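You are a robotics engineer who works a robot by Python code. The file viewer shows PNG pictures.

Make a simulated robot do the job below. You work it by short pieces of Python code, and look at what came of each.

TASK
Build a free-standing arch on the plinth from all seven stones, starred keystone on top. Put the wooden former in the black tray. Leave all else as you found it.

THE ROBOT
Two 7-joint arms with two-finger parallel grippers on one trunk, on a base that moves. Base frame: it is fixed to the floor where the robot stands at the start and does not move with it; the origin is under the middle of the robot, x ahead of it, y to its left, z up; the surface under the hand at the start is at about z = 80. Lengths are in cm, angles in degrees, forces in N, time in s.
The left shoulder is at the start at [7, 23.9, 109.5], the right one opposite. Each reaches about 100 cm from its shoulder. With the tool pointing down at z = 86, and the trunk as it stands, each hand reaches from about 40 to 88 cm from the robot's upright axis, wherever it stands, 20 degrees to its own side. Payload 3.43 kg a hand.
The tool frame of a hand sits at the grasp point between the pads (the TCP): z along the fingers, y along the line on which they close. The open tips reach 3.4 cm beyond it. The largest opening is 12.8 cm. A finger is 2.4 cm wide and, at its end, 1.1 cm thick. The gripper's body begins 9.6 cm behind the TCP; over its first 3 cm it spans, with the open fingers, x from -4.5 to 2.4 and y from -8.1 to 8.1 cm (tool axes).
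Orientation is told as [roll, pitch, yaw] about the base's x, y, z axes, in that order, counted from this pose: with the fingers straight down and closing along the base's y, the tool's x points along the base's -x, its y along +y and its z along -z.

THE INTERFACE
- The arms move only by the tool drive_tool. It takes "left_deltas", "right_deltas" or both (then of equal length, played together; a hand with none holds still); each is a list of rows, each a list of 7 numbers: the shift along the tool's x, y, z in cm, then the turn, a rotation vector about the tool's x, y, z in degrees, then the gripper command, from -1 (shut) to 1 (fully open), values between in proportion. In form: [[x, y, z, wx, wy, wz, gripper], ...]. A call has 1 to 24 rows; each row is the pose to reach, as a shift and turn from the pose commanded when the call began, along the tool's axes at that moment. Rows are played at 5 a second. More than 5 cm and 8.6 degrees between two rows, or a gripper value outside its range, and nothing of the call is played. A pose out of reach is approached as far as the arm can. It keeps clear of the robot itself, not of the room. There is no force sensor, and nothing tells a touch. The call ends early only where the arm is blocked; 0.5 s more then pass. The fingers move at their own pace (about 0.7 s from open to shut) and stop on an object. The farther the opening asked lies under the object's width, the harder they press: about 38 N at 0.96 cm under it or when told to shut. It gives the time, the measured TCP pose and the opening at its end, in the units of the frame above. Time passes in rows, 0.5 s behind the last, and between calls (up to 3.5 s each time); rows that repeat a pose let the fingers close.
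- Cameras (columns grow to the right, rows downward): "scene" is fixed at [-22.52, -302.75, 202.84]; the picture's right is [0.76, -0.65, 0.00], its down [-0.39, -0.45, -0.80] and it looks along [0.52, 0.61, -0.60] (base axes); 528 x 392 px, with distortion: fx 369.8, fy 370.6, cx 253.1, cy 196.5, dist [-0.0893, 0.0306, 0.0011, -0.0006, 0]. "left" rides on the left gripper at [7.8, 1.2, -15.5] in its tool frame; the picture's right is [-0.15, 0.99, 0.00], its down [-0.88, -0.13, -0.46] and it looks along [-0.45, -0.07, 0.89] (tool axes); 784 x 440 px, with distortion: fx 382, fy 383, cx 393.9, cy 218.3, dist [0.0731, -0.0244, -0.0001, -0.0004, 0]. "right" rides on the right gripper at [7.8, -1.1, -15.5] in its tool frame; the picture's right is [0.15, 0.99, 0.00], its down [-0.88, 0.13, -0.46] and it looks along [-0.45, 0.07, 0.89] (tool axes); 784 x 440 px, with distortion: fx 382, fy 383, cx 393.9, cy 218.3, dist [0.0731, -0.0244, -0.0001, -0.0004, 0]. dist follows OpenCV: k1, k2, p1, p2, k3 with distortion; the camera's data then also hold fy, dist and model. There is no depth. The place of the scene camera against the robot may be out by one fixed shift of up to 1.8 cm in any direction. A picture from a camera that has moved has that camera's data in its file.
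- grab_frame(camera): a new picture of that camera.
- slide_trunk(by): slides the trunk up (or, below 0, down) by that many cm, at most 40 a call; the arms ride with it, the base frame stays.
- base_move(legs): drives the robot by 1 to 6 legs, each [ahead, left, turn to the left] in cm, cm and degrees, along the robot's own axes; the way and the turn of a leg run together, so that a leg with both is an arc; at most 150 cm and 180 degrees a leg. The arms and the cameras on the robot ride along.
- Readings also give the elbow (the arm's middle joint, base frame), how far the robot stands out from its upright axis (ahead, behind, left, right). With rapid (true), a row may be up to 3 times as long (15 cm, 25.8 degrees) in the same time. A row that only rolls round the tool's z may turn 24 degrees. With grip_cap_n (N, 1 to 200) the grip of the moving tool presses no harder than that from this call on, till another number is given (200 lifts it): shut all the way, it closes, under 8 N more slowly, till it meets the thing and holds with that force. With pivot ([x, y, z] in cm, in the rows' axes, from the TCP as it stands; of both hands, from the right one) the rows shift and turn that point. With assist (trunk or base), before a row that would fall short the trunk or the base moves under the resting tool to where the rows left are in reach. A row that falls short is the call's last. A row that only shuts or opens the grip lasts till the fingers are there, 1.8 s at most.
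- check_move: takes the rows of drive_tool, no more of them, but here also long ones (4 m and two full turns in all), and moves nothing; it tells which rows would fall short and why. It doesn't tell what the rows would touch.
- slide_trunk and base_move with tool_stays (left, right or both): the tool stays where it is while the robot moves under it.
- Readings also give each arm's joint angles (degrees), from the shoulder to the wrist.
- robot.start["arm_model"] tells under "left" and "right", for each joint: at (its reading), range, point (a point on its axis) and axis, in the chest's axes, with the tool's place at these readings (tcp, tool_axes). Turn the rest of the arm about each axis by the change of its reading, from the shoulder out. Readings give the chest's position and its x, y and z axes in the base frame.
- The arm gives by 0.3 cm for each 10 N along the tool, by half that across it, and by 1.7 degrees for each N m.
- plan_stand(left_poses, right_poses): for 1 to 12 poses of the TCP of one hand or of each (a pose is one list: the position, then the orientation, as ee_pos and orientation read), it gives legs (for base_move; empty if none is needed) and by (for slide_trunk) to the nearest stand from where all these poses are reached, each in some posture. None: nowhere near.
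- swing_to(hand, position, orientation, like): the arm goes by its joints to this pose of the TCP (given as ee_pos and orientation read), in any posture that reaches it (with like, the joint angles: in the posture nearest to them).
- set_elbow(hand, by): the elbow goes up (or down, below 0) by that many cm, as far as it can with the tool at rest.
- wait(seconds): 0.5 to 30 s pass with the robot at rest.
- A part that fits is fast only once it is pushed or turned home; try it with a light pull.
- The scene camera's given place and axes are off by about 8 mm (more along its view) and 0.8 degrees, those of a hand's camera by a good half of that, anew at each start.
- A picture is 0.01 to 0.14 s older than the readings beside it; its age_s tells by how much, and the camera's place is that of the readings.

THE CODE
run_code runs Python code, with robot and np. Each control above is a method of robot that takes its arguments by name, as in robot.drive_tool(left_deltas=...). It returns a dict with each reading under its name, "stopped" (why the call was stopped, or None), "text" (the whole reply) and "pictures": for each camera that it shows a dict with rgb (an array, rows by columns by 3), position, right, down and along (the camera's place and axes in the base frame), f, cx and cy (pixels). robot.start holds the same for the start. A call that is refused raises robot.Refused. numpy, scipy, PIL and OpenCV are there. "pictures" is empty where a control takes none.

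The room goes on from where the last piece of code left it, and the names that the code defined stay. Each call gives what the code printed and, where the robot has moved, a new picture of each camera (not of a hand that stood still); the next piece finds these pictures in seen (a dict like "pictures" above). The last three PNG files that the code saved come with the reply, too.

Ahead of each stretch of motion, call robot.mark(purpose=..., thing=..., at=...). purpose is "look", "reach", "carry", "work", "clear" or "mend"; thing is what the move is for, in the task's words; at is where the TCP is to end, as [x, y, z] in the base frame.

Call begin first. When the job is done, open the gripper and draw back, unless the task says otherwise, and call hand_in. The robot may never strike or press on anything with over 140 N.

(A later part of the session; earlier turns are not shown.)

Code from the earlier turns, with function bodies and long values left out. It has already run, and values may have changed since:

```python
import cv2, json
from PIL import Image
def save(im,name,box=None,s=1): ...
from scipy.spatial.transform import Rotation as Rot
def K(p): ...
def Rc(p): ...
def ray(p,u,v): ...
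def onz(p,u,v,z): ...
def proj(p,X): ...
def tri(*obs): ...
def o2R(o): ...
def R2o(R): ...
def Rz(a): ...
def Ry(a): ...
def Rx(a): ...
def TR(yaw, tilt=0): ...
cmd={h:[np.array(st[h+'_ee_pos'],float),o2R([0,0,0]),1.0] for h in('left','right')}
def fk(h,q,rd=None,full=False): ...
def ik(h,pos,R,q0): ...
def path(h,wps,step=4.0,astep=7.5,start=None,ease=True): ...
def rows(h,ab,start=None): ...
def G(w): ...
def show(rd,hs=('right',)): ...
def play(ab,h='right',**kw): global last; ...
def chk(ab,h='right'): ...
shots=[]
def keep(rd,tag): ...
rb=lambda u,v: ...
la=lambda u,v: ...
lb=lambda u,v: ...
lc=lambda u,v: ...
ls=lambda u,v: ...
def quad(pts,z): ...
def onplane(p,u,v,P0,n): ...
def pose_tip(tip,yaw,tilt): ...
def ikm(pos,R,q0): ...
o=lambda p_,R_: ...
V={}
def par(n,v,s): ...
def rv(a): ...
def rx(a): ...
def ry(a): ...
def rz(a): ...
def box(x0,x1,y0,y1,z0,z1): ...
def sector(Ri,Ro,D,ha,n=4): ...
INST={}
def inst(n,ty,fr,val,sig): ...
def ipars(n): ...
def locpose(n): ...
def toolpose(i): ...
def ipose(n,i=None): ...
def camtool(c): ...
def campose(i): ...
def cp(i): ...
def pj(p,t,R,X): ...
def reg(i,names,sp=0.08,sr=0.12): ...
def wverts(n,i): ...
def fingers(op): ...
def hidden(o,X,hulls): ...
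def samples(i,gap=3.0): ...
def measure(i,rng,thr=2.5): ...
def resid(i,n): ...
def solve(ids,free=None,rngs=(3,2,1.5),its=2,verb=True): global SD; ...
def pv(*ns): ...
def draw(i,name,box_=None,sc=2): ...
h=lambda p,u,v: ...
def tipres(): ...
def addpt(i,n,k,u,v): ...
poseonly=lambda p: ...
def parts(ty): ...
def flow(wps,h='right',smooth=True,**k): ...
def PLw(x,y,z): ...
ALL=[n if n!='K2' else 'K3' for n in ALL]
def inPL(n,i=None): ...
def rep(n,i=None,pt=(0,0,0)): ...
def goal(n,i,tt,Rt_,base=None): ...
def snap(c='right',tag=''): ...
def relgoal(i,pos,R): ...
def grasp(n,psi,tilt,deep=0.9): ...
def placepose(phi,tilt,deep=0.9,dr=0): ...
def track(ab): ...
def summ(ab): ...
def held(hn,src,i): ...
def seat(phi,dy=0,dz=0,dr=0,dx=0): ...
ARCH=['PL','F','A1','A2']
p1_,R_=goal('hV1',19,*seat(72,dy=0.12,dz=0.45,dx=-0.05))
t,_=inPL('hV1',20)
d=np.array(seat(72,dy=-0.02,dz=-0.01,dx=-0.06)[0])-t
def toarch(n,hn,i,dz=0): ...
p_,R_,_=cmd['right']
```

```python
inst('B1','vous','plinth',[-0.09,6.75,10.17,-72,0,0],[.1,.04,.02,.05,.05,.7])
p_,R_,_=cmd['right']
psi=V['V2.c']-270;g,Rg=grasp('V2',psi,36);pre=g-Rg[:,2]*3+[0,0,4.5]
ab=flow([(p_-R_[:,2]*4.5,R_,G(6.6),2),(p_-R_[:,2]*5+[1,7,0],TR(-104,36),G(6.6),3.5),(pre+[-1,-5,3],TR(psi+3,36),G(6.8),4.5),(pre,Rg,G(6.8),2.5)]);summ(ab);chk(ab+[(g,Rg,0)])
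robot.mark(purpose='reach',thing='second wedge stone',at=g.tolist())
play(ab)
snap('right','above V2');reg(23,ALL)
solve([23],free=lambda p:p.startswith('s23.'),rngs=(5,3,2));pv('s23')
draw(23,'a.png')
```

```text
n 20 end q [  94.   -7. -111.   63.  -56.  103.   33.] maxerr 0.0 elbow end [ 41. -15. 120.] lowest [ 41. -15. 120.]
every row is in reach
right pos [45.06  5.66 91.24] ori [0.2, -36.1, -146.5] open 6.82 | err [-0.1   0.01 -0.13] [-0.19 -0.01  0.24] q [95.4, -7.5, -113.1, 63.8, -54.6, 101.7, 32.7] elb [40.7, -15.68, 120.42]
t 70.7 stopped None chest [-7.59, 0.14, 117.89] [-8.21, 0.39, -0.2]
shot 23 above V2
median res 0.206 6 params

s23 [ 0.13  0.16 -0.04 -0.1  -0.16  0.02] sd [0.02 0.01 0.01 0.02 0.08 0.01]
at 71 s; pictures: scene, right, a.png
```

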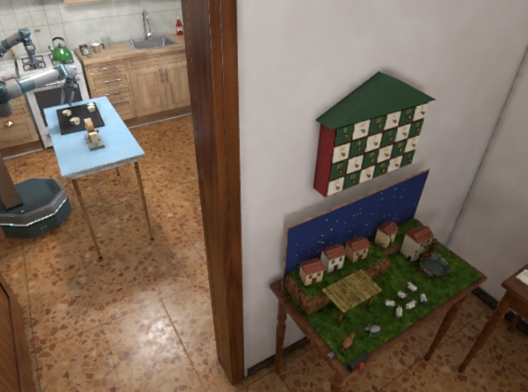

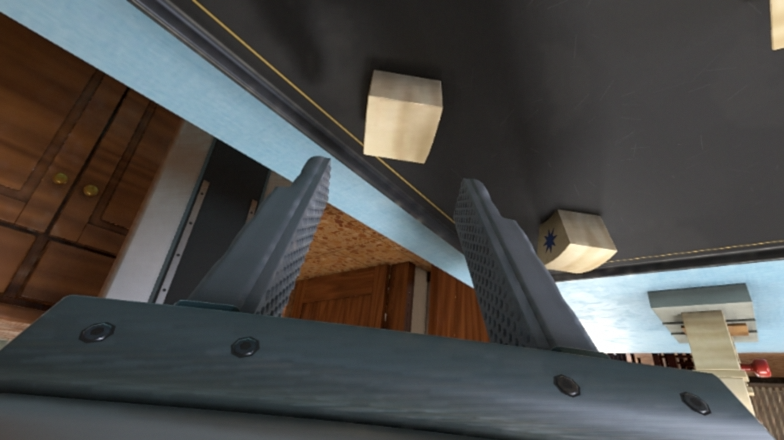

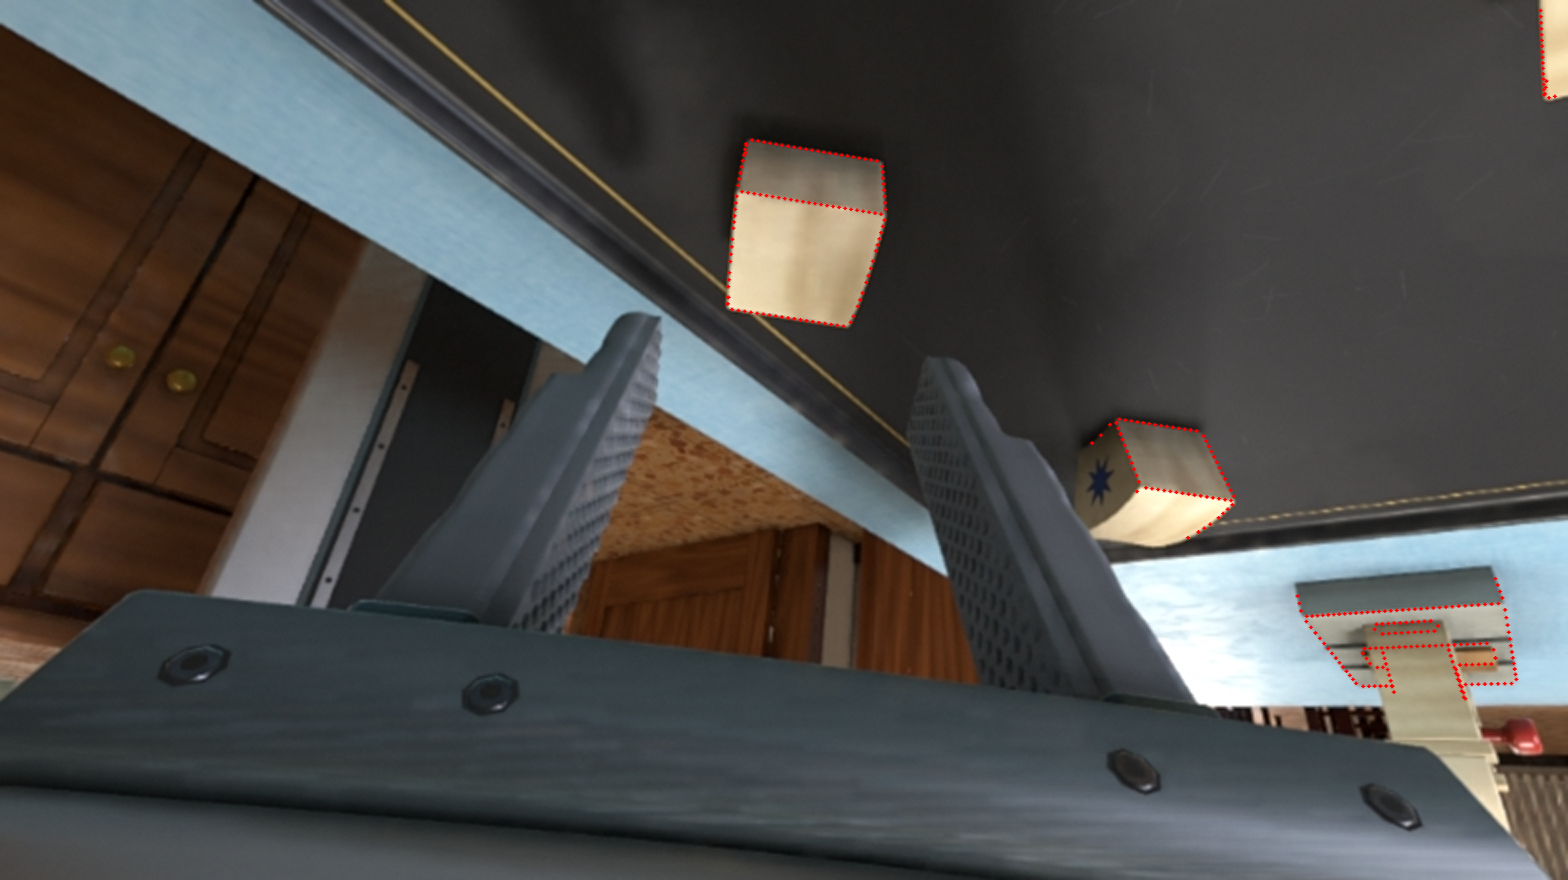

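```python
ALL+=['A1','A2','B1'];shots[23]['inst']=list(ALL)
solve(range(24),rngs=(2,1.5));pv('right','V2','PL','s23');pv('zt','H','S','Ri','Ro','Rf','zf','ph')
psi=V['V2.c']-270;g,Rg=relgoal(23,*grasp('V2',psi,36))
robot.mark(purpose='reach',thing='second wedge stone',at=g.tolist())
play(flow([(g+[0,0,1.5]-Rg[:,2]*0.6,Rg,G(6.5),2),(g,Rg,G(6.2),1.1)])+[(g,Rg,-1)])
snap('right','V2 gripped')
inst('hV2','vous','tool',[0,0,-2.5,36,0,0],[.05,.2,.2,1,1,.5]);ALL.remove('V2');reg(24,ALL+['hV2'])
solve([24],free=lambda p:p.split('.')[0] in('hV2','s24'),rngs=(5,3,2,1.5));pv('hV2','s24');held('hV2','V2',24)
draw(24,'a.png')
```

```text
median res 0.175 255 params

right [-0.08  0.05 -0.03  0.31  0.27 -0.4 ] sd [0.03 0.02 0.04 0.04 0.04 0.04] 
V2 [ 42.46   3.85   0.     0.     0.   123.37] sd [0.03 0.03 0.   0.   0.   0.1 ] 
PL [ 41.78 -56.64  82.33   0.     0.   -10.17] sd [0.03 0.03 0.05 0.   0.   0.05] 
s23 [ 0.09  0.11  0.01 -0.05 -0.1   0.04] sd [0.04 0.04 0.03 0.05 0.08 0.04] 
zt=80.60(0.05) H=7.94(0.02) S=7.13(0.01) Ri=5.52(0.02) Ro=8.76(0.02) Rf=5.44(0.02) zf=8.01(0.04) ph=1.80(0.30) 
right pos [43.6   4.81 84.58] ori [0.1, -36.1, -146.4] open 4.18 | err [-0.12  0.14 -0.03] [-0.12  0.04  0.29] q [90.2, -6.7, -115.6, 65.8, -58.1, 96.6, 33.4] elb [41.05, -15.96, 116.51]
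t 74.2 stopped None chest [-7.58, 0.16, 117.89] [-8.21, 0.39, -0.2]
shot 24 V2 gripped
median res 0.156 12 params

hV2 [-0.01 -0.   -2.68 35.62  0.28 -0.04] sd [0.01 0.01 0.03 0.12 0.35 0.18] 
s24 [-0.01  0.05 -0.05  0.06 -0.02 -0.  ] sd [0.04 0.06 0.04 0.1  0.11 0.1 ] 
from tray [ 0.14  0.01 -2.69] [36.16  0.18 -0.31]
at 74 s; pictures: scene, right, a.png
```

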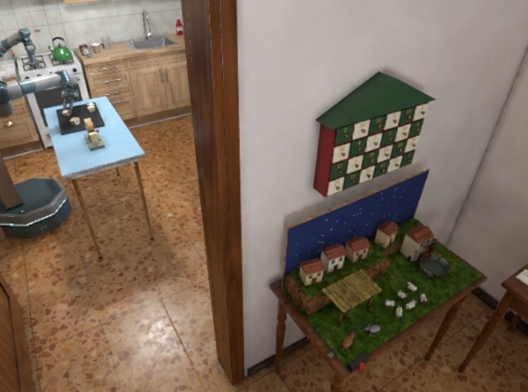

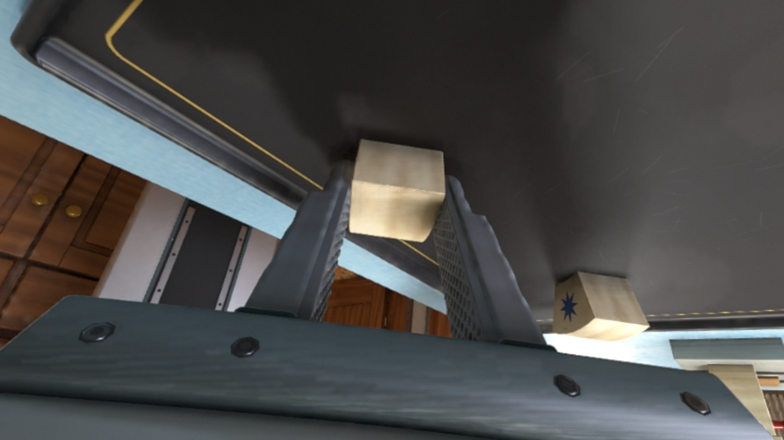

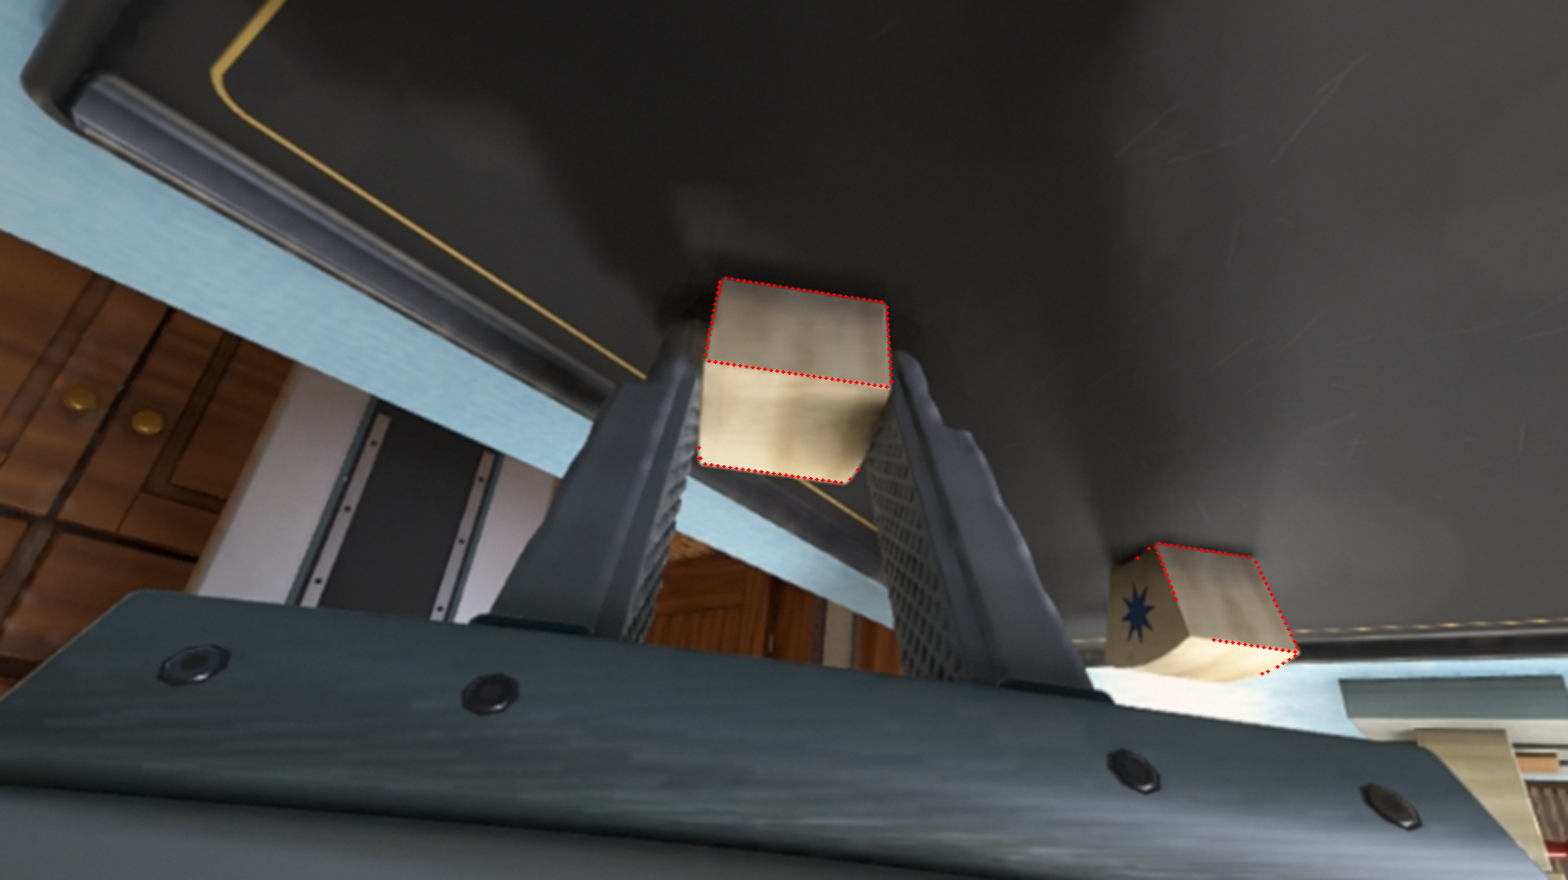

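```python
g,Rg,_=cmd['right'];psiA=V['PL.c']-90
pp,Rp=goal('hV2',24,*seat(-72,dy=-1.0,dz=2.0));print(pp,R2o(Rp))
ab=flow([(g+[0,0,3],Rg,-1,1.5),(g+[0,-2,9],TR(-143,32),-1,3),(PLw(0,13,22.5),TR(psiA-5,-12),-1,4.3),(PLw(0,-7,22),TR(psiA,-32),-1,4),(pp+PLw(0,-1,3.5)-PLw(0,0,0),Rp,-1,3),(pp,Rp,-1,1.8)]);summ(ab);chk(ab)
robot.mark(purpose='carry',thing='second wedge stone onto the far pier',at=goal('hV2',24,*seat(-72))[0].tolist())
play(ab)
snap('right','V2 over seat');reg(25,ARCH+['hV2'])
solve([25],free=lambda p:p.startswith('s25.'),rngs=(5,3));solve(range(26),rngs=(2,1.5));pv('right','PL','F','A1','A2','B1','hV2','s25');rep('hV2',25);print(np.array(seat(-72)[0]))
draw(25,'a.png',(220,0,580,340),4)
```

```text
[ 40.28 -65.87  96.57] [  -0.4    36.   -100.55]
n 30 end q [ 101.   83. -108.   65.  -50.   91. -100.] maxerr 0.0 elbow end [  7. -66. 119.] lowest [ 41. -16. 117.]
every row is in reach
right pos [ 40.22 -65.93  96.76] ori [-0.4, 35.6, -100.4] open 4.18 | err [-0.06 -0.06  0.19] [-0.39  0.07  0.14] q [97.9, 84.2, -102.3, 67.1, -52.3, 91.2, -97.9] elb [6.5, -66.14, 118.04]
t 82.1 stopped None chest [-7.76, -0.13, 117.75] [-8.21, 0.39, -0.2]
shot 25 V2 over seat
median res 0.312 6 params
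median res 0.176 273 params

right [-0.08  0.05 -0.02  0.31  0.27 -0.42] sd [0.03 0.02 0.04 0.04 0.04 0.04] 
PL [ 41.79 -56.64  82.33   0.     0.   -10.15] sd [0.03 0.03 0.04 0.   0.   0.04] 
F [-0.03 -0.01  0.    0.    0.   -0.09] sd [0.01 0.01 0.   0.   0.   0.06] 
A1 [-0.07  7.09  7.94  0.    0.    0.56] sd [0.01 0.03 0.02 0.   0.   0.16] 
A2 [ 0.03 -7.13  7.95  0.    0.   -0.36] sd [0.02 0.02 0.02 0.   0.   0.5 ] 
B1 [ -0.1    6.79  10.18 -71.99  -0.    -0.55] sd [0.02 0.03 0.02 0.05 0.05 0.34] 
hV2 [-0.01 -0.01 -2.67 35.97  0.19 -0.07] sd [0.01 0.02 0.04 0.11 0.2  0.14] 
s25 [-0.06 -0.02 -0.05 -0.08 -0.06 -0.05] sd [0.03 0.04 0.04 0.1  0.06 0.07] 
hV2 in plinth [ 0.11 -7.85 12.12] rpy [71.57  0.32  0.14]
[ 0.   -6.8  10.15]
at 82 s; pictures: scene, right, a.png
```

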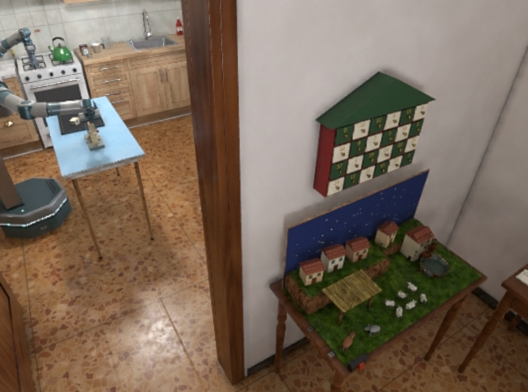

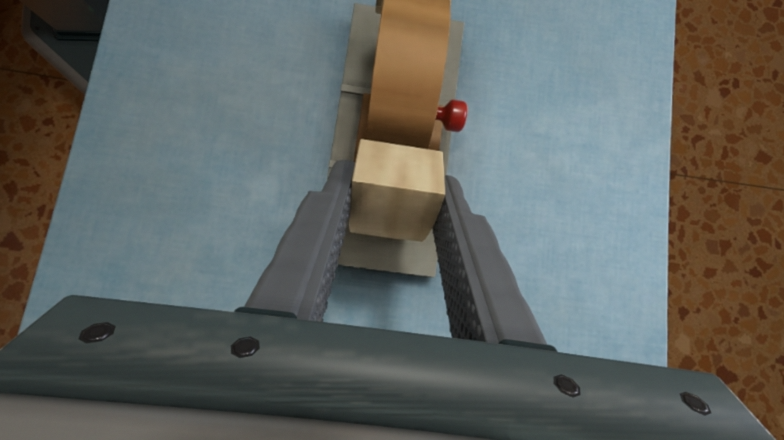

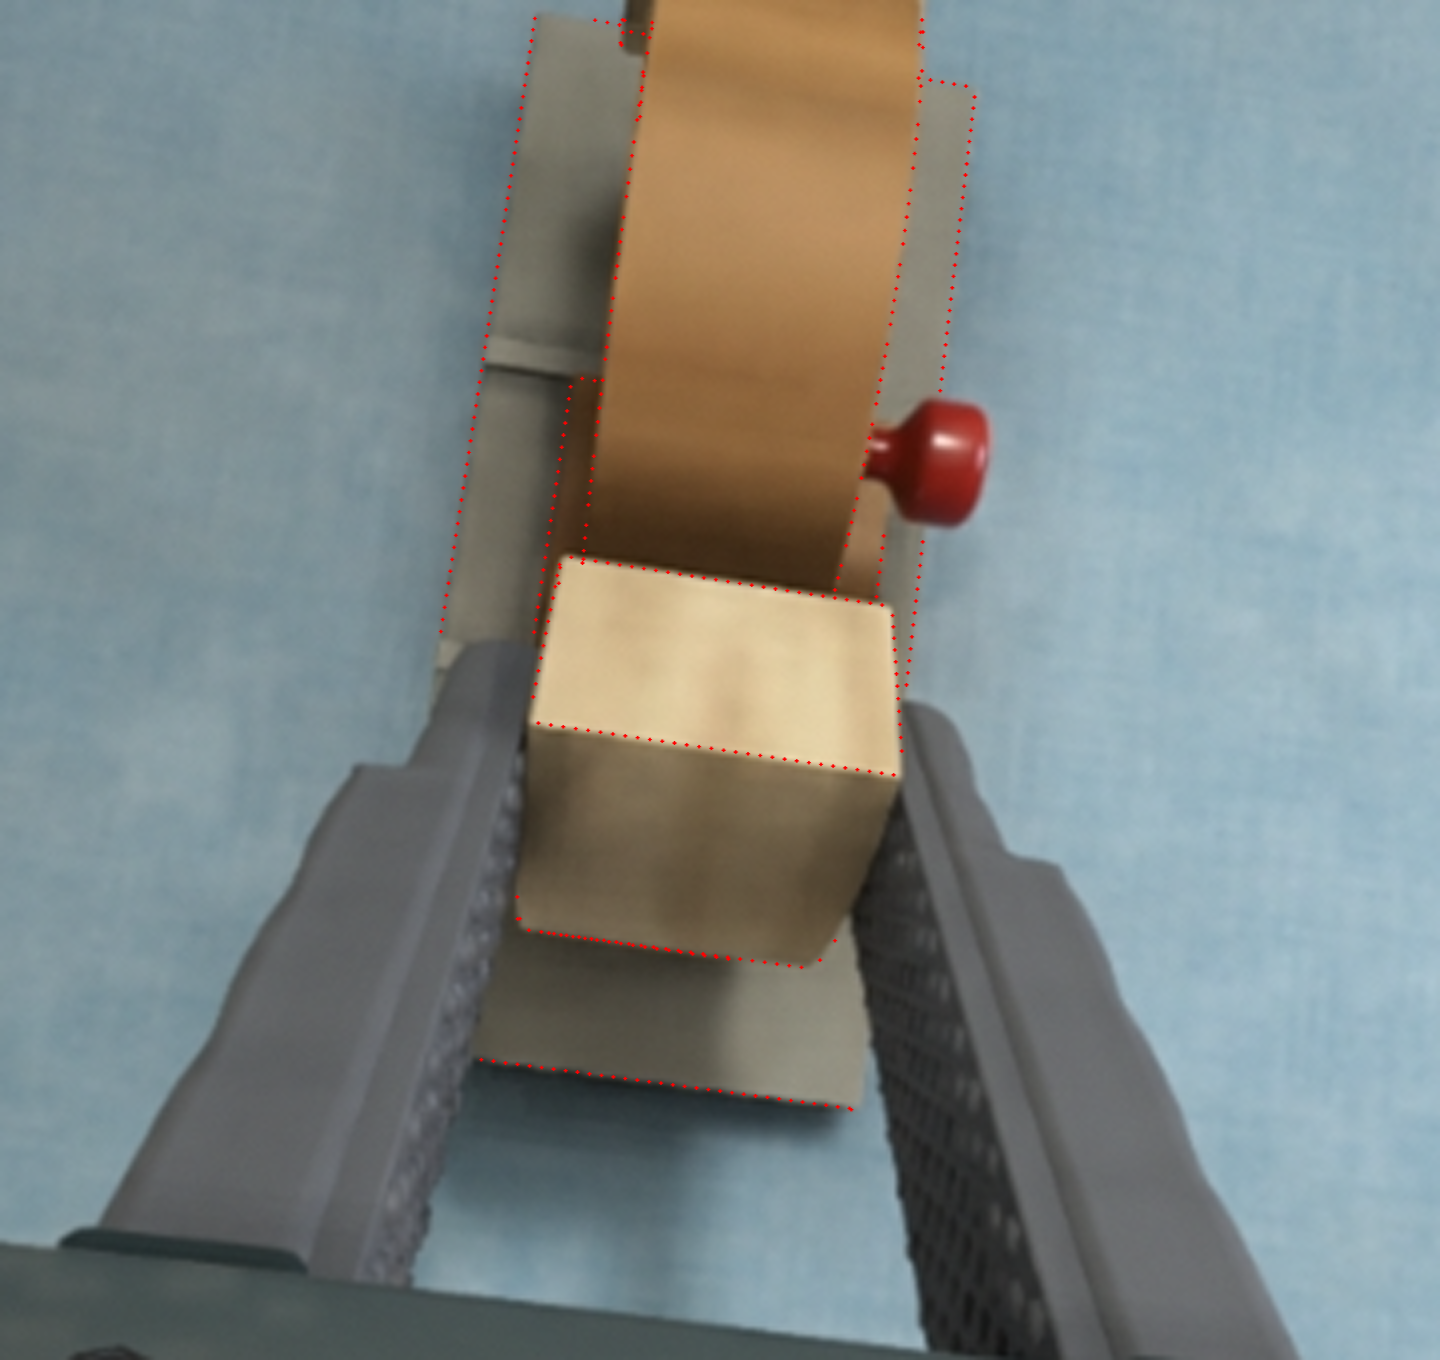

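```python
p1_,R_=goal('hV2',25,*seat(-72,dy=-0.08,dz=0.45,dx=-0.02));p_,R_=goal('hV2',25,*seat(-72,dy=0.05,dz=0.0,dx=-0.02))
play(flow([(p1_,R_,-1,0.6),(p_,R_,-1,0.25)]))
snap('right','V2 on seat');reg(26,ARCH+['hV2'])
solve([26],free=lambda p:p.startswith('s26.'),rngs=(5,3,2,1.5));pv('s26');rep('hV2',26);print(np.array(seat(-72)[0]))
draw(26,'a.png',(220,0,580,340),4)
```

```text
right pos [ 40.33 -64.88  94.7 ] ori [0.1, 36.5, -100.5] open 4.18 | err [ 0.   -0.1   0.11] [ 0.05 -0.1  -0.11] q [95.4, 84.8, -102.9, 69.3, -50.5, 87.4, -98.3] elb [5.92, -66.16, 117.64]
t 83.9 stopped None chest [-7.77, -0.12, 117.75] [-8.21, 0.39, -0.2]
shot 26 V2 on seat
median res 0.293 6 params

s26 [-0.02  0.05  0.02 -0.03 -0.05  0.07] sd [0.01 0.01 0.03 0.07 0.04 0.06] 
hV2 in plinth [ 0.07 -6.76 10.22] rpy [72.5  -0.01 -0.25]
[ 0.   -6.8  10.15]
at 84 s; pictures: scene, right, a.png
```

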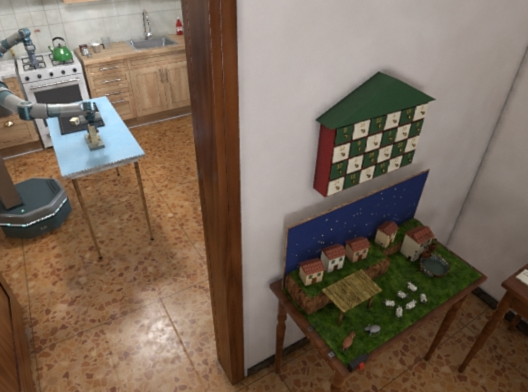

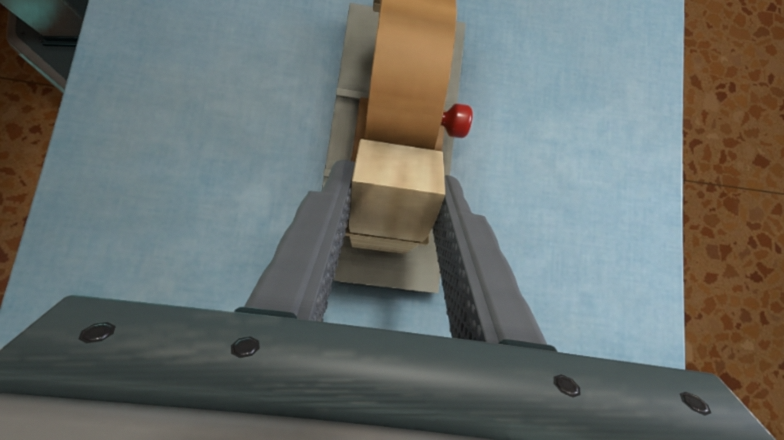

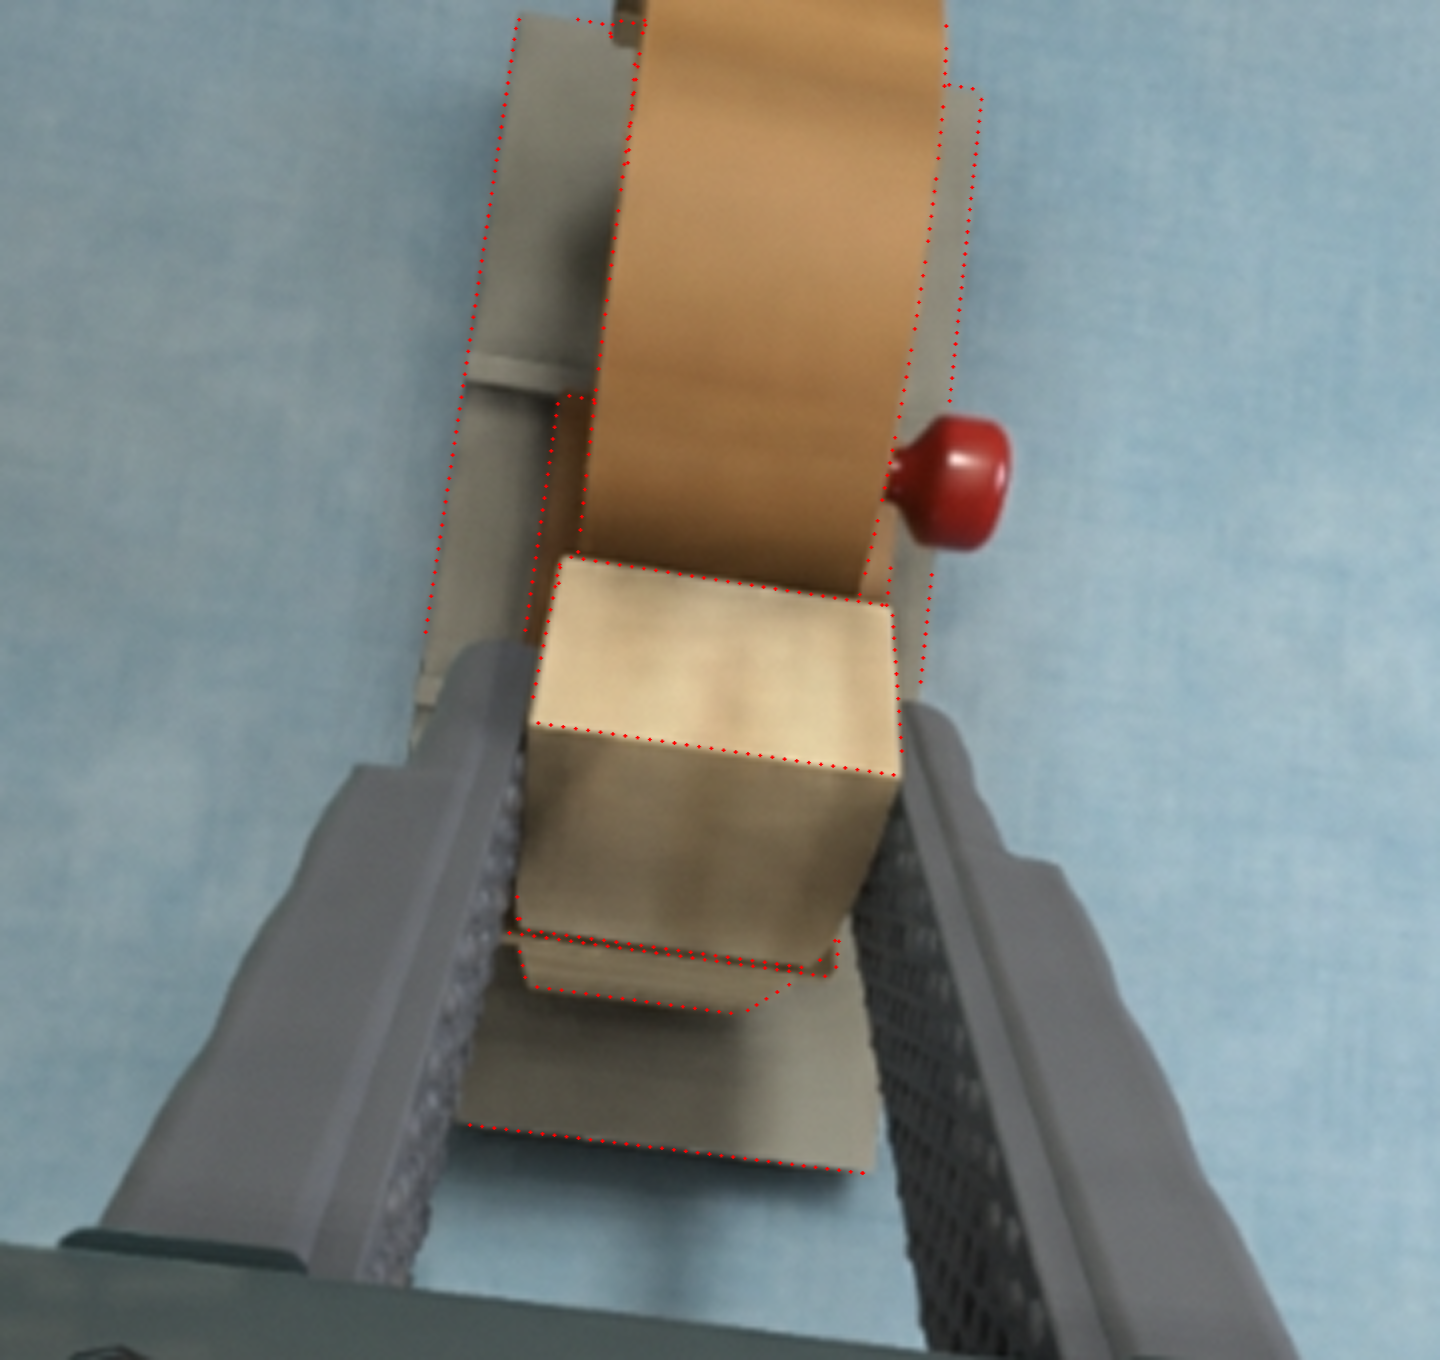

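```python
p_,R_,_=cmd['right']
robot.mark(purpose='clear',thing='second wedge stone',at=(p_-R_[:,2]*5).tolist())
play([(p_,R_,G(6.6))])
inst('B2','vous','plinth',[0.07,-6.76,10.16,72,0,0],[.1,.05,.02,.05,.05,.7]);ARCH.append('B2');ALL.append('B2')
snap('right','V2 released');reg(27,ARCH)
solve([27],free=lambda p:p.split('.')[0] in('s27','B2'),rngs=(3,2,1.5));pv('s27','B2')
draw(27,'a.png',(300,60,500,310),4)
# overlay finger footprints for V4 in the earlier pictures
g,Rg=grasp('V4',V['V4.c']-90,0)
for i,nm,bx in((2,'b.png',(270,220,440,320)),(17,'c.png',(370,0,570,130))):
    im=shots[i]['p']['rgb'];sc_=7;im=cv2.resize(im[bx[1]:bx[3],bx[0]:bx[2]],None,fx=sc_,fy=sc_,interpolation=cv2.INTER_CUBIC);im=np.clip((im/255.)**0.6*255,0,255).astype(np.uint8)
    for sg in(-1,1):
        X=np.array([[a*1.2,sg*y,3.4] for a,y in((1,2.9),(1,4.0),(-1,4.0),(-1,2.9))])@Rg.T+g
        u=(proj(cp(i),X)-bx[:2]+.5)*sc_;cv2.polylines(im,[u.astype(np.int32)],True,(255,0,0),2)
    Image.fromarray(im).save(nm)
print(g)
for u,v in((1290,470),(1170,265)): print('outer rim',onz(cp(17),u/2,v/2,82))
```

```text
right pos [ 40.26 -64.7   94.57] ori [0.0, 36.5, -100.6] open 6.57 | err [-0.07  0.08 -0.02] [ 0.07 -0.02 -0.15] q [95.3, 84.8, -103.0, 69.5, -50.4, 87.2, -98.3] elb [5.92, -66.16, 117.64]
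t 84.4 stopped None chest [-7.77, -0.11, 117.74] [-8.21, 0.39, -0.2]
shot 27 V2 released
median res 0.233 12 params

s27 [-0.    0.03 -0.02 -0.22 -0.05 -0.03] sd [0.01 0.01 0.02 0.05 0.03 0.04] 
B2 [ 0.06 -6.7  10.16 72.03  0.   -0.06] sd [0.01 0.01 0.02 0.05 0.05 0.17] 
[62.67  4.23 85.  ]
outer rim [ 60.06 -19.21  82.  ]
outer rim [ 63.09 -11.2   82.  ]
at 84 s; pictures: scene, right, a.png, b.png, c.png
```

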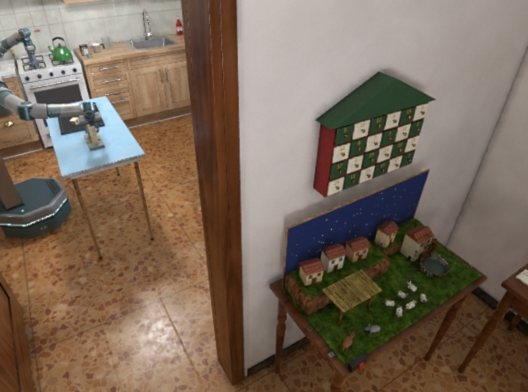

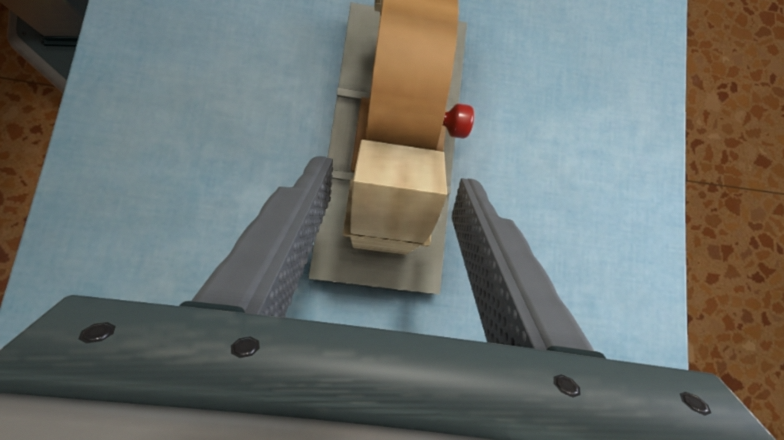

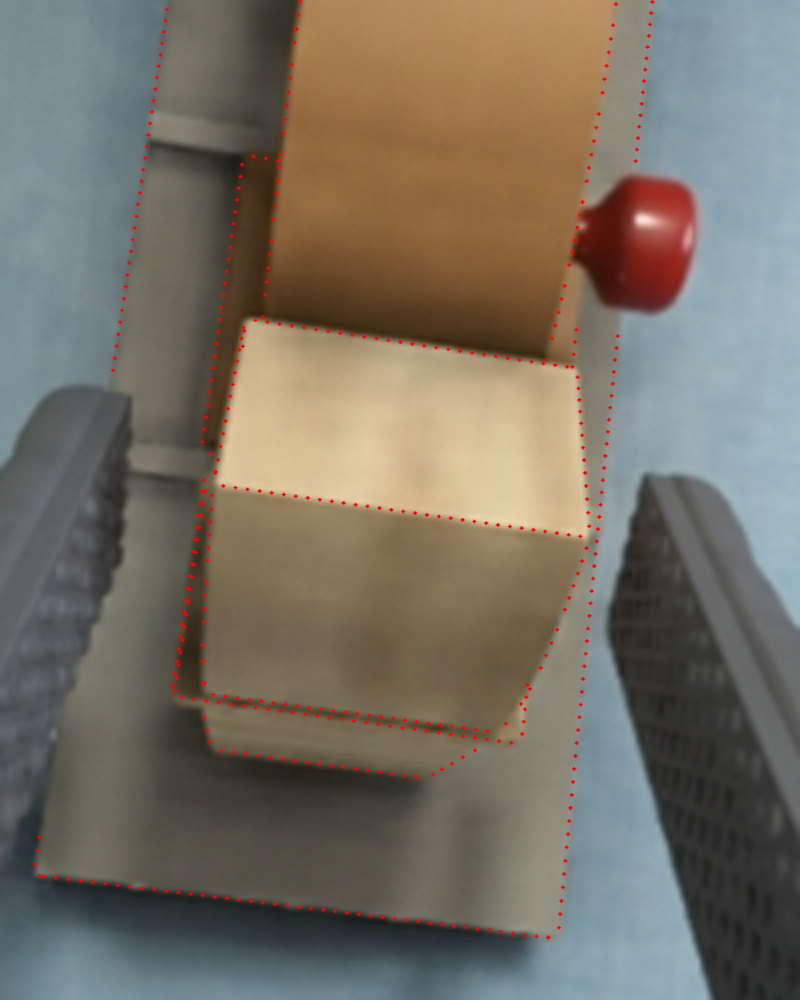

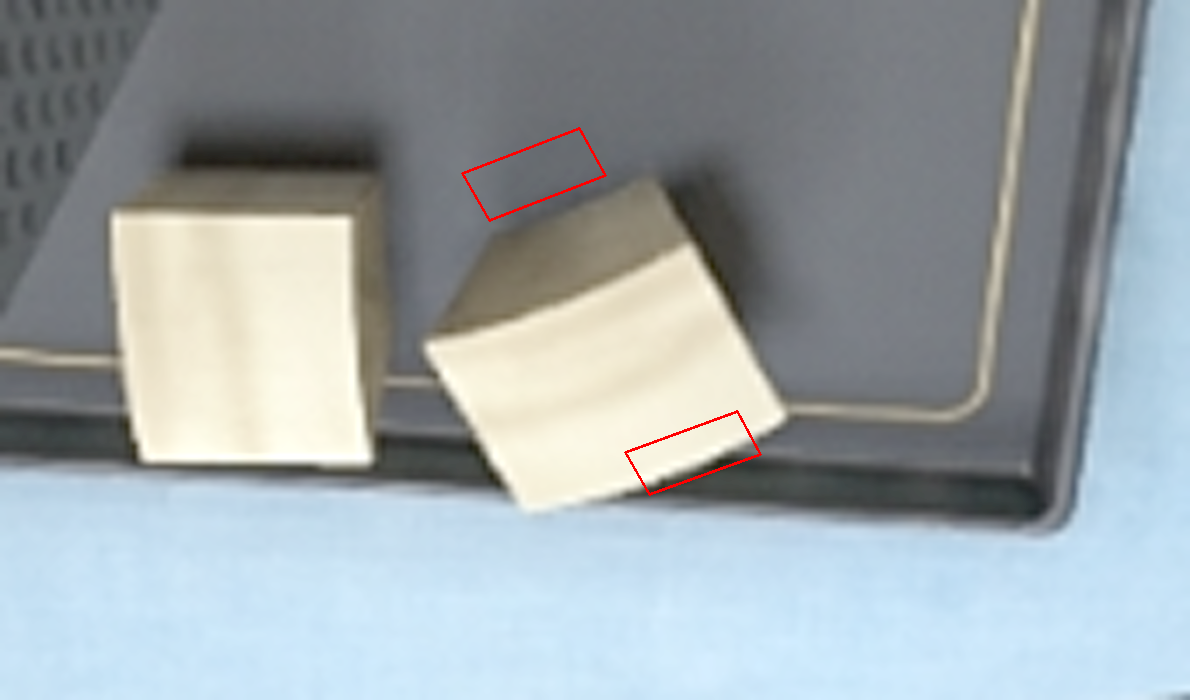

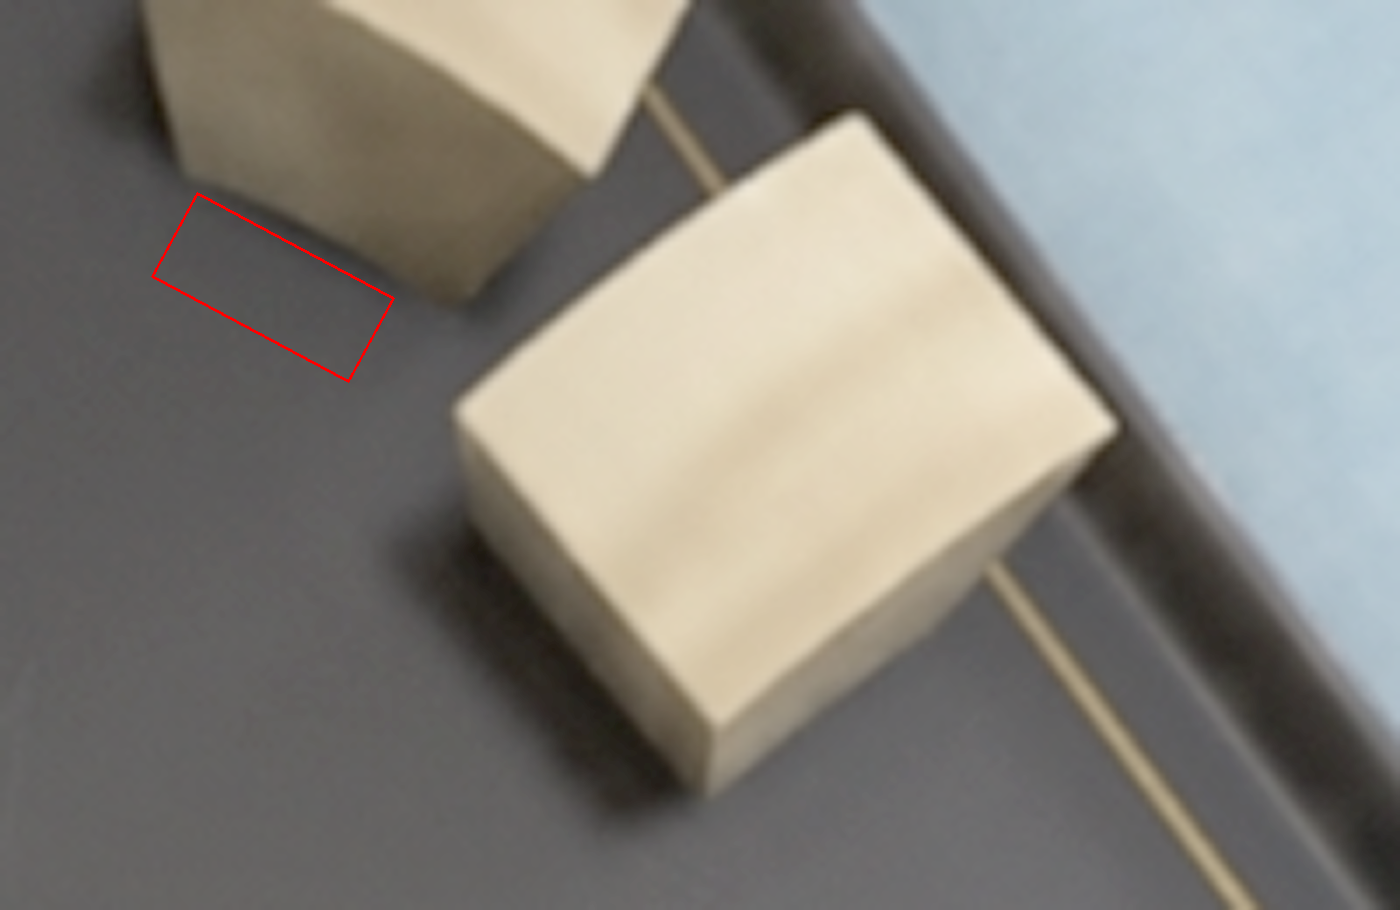

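```python
p_,R_,_=cmd['right']
psi=V['V4.c']-90;g,Rg=grasp('V4',psi,0,0.7);pre=g+[0,0,6.5]
ab=flow([(p_-R_[:,2]*3+[0,0,2],R_,G(6.6),2),(PLw(0.5,-8,21.5),TR(-100,-28),G(6.6),3),(PLw(2.5,10,22),TR(-95,-14),G(6.4),4.5),(pre+[-1.5,-5,3],TR(psi-2,0),G(5.8),4.5),(pre,Rg,G(5.4),2.5)]);summ(ab);chk(ab+[(g,Rg,0)])
robot.mark(purpose='reach',thing='third wedge stone',at=g.tolist())
play(ab)
snap('right','above V4');reg(28,ALL)
solve([28],free=lambda p:p.startswith('s28.'),rngs=(5,3,2));solve(range(29),rngs=(2,1.5));pv('s28','V4','V3','B2','right')
draw(28,'a.png')
im=shots[28]['p']['rgb'];save(np.clip((im/255.)**0.6*255,0,255).astype(np.uint8),'b.png',(300,40,560,260),5)
```

```text
n 27 end q [  93.    2. -102.   60.  -81.   82.  -49.] maxerr 0.0 elbow end [ 42. -22. 120.] lowest [  7. -66. 118.]
every row is in reach
right pos [62.83  4.16 91.59] ori [-0.2, 0.1, -74.4] open 5.39 | err [ 0.16 -0.07 -0.11] [0.04 0.22 0.03] q [93.3, 2.5, -100.7, 61.1, -81.8, 82.3, -47.9] elb [42.11, -22.54, 119.68]
t 91.8 stopped None chest [-7.52, 0.4, 117.6] [-8.21, 0.39, -0.2]
shot 28 above V4
median res 0.109 6 params
median res 0.18 297 params

s28 [-0.07 -0.02 -0.06 -0.04  0.08 -0.1 ] sd [0.03 0.03 0.04 0.1  0.09 0.06] 
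V4 [62.67  4.23  0.    0.    0.   15.56] sd [0.03 0.03 0.   0.   0.   0.12] 
V3 [60.86 -2.06  0.    0.    0.   81.07] sd [0.03 0.03 0.   0.   0.   0.09] 
B2 [ 0.06 -6.73 10.16 72.04  0.   -0.08] sd [0.02 0.02 0.02 0.05 0.05 0.17] 
right [-0.07  0.05 -0.01  0.32  0.24 -0.42] sd [0.02 0.02 0.04 0.03 0.04 0.04]
at 92 s; pictures: scene, right, a.png, b.png
```

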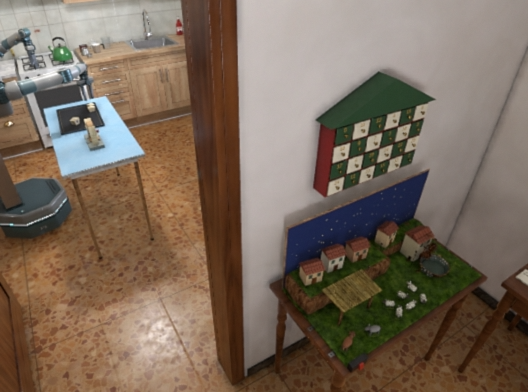

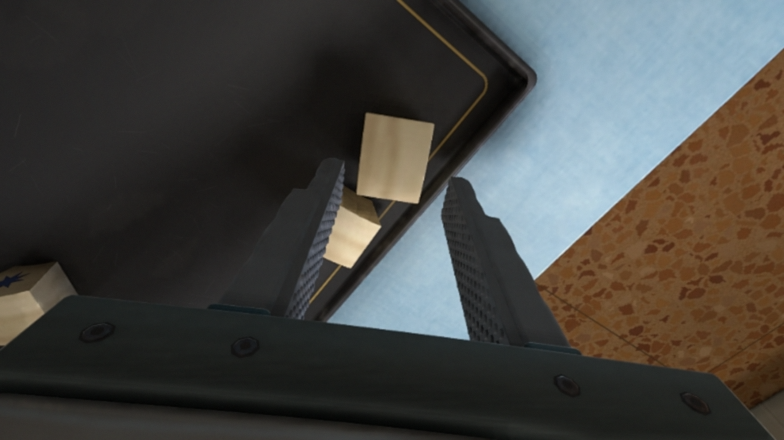

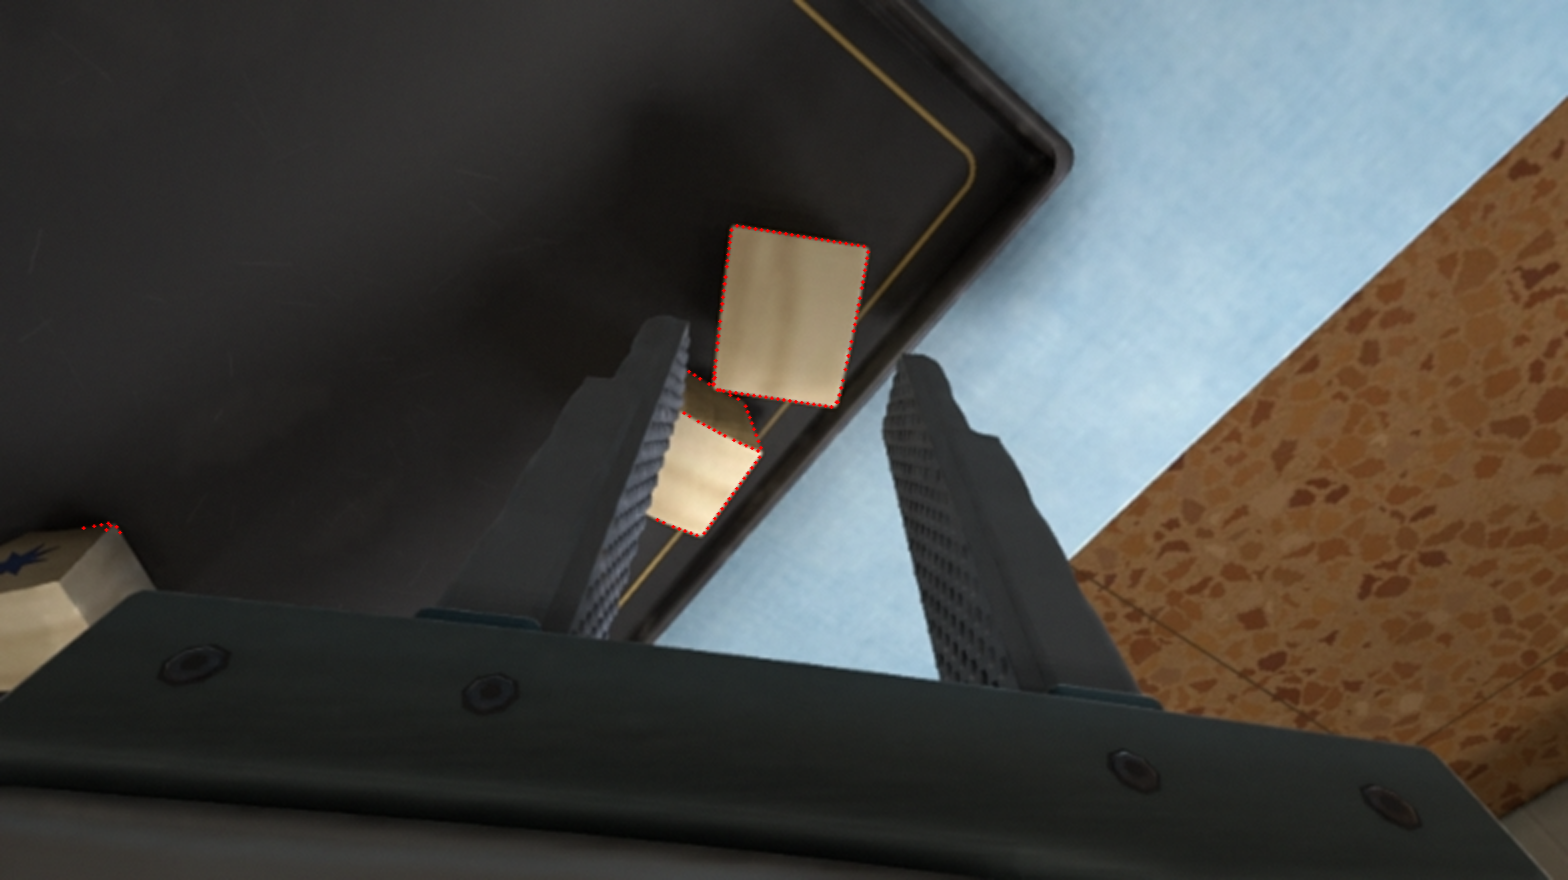

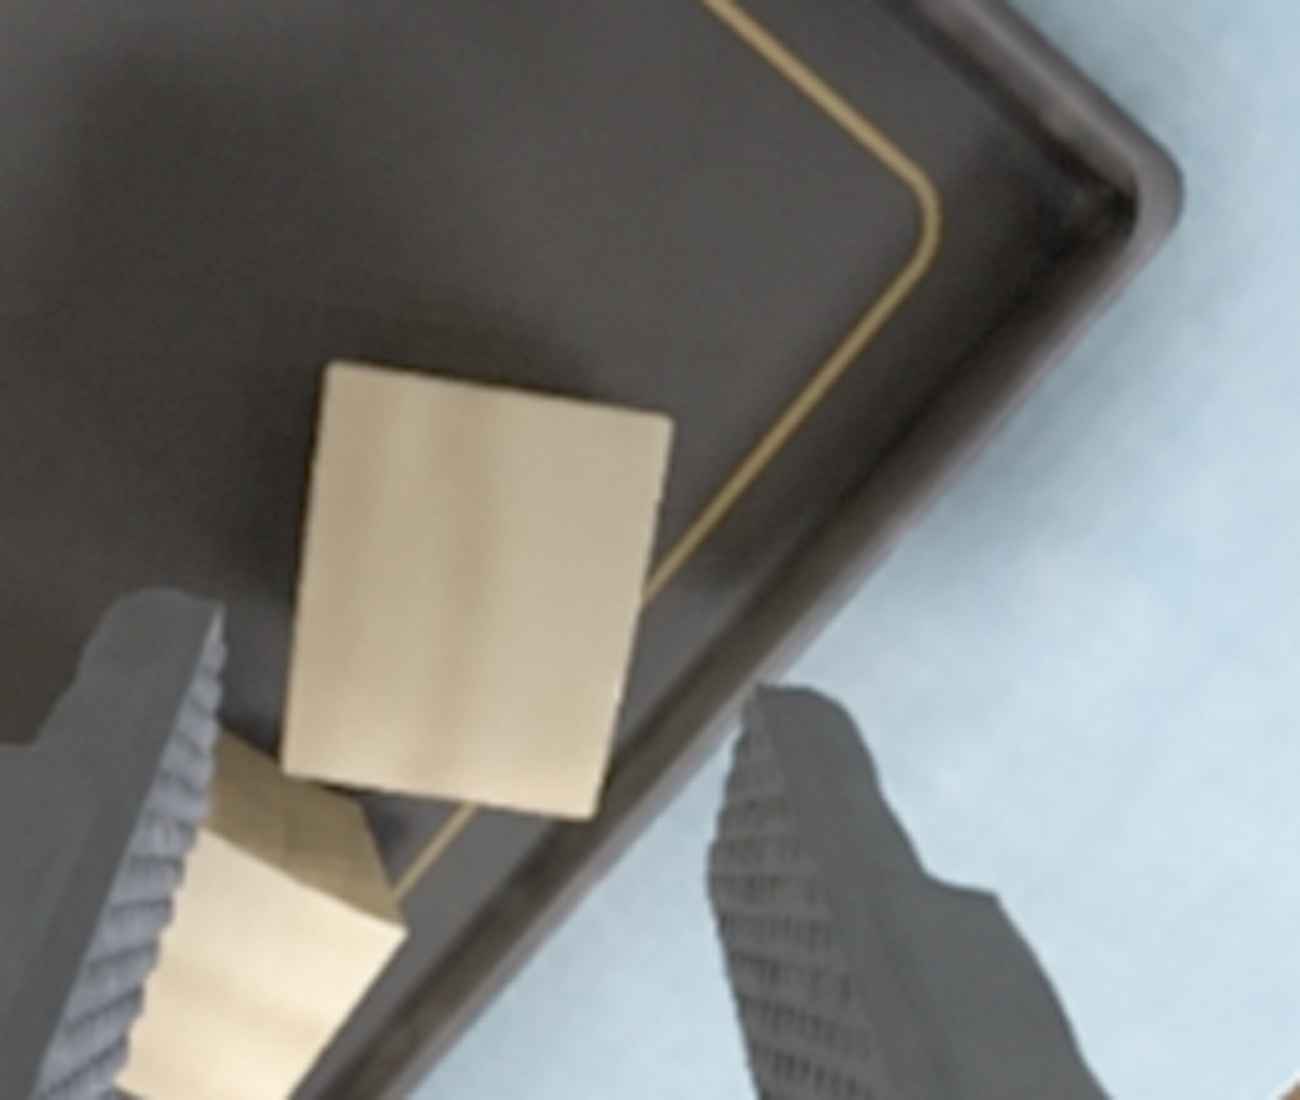

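```python
p=cp(28);z5=lambda u,v:(300+(u+.5)/5-.5,40+(v+.5)/5-.5)
g,Rg=grasp('V4',V['V4.c']-90,0,0.7)
for nm,pts,z in(('base',[(1030,290),(740,600),(440,950)],V['zt']),('topin',[(1130,240),(800,610),(470,1000)],82.2),('out',[(1175,220),(800,655),(480,1020)],82.0),('gold',[(915,275),(660,585),(420,870)],V['zt'])):
    X=np.array([onz(p,*z5(*q_),z) for q_ in pts]);d=X[0]-X[-1];d/=np.linalg.norm(d);n=np.array([d[1],-d[0],0])
    c=np.array([[a*1.15,y,3.4] for a,y in((-1,2.7),(-1,3.8),(1,3.8))])@Rg.T+g
    print(nm,X[1],n,(X[1]-c)@n)
print(tri((cp(28),*z5(1178,190)),(cp(0),1128/2,148/2),(cp(2),845/2,590/2)))
```

```text
base [66.58  4.97 80.59] [ 0.97 -0.24  0.  ] [ 0.7  -0.25  0.88]
topin [66.97  5.57 82.2 ] [ 0.98 -0.22  0.  ] [0.99 0.02 1.1 ]
out [67.34  4.96 82.  ] [ 0.98 -0.21  0.  ] [1.49 0.52 1.59]
gold [65.44  4.69 80.59] [ 0.98 -0.22  0.  ] [-0.32 -1.29 -0.2 ]
(array([68.79, 12.2 , 81.69]), [array([ 2.4, -1.9]), array([-0.8, -0.8]), array([-0.5,  0.2])])
at 92 s; pictures: none, as the robot has not moved
```

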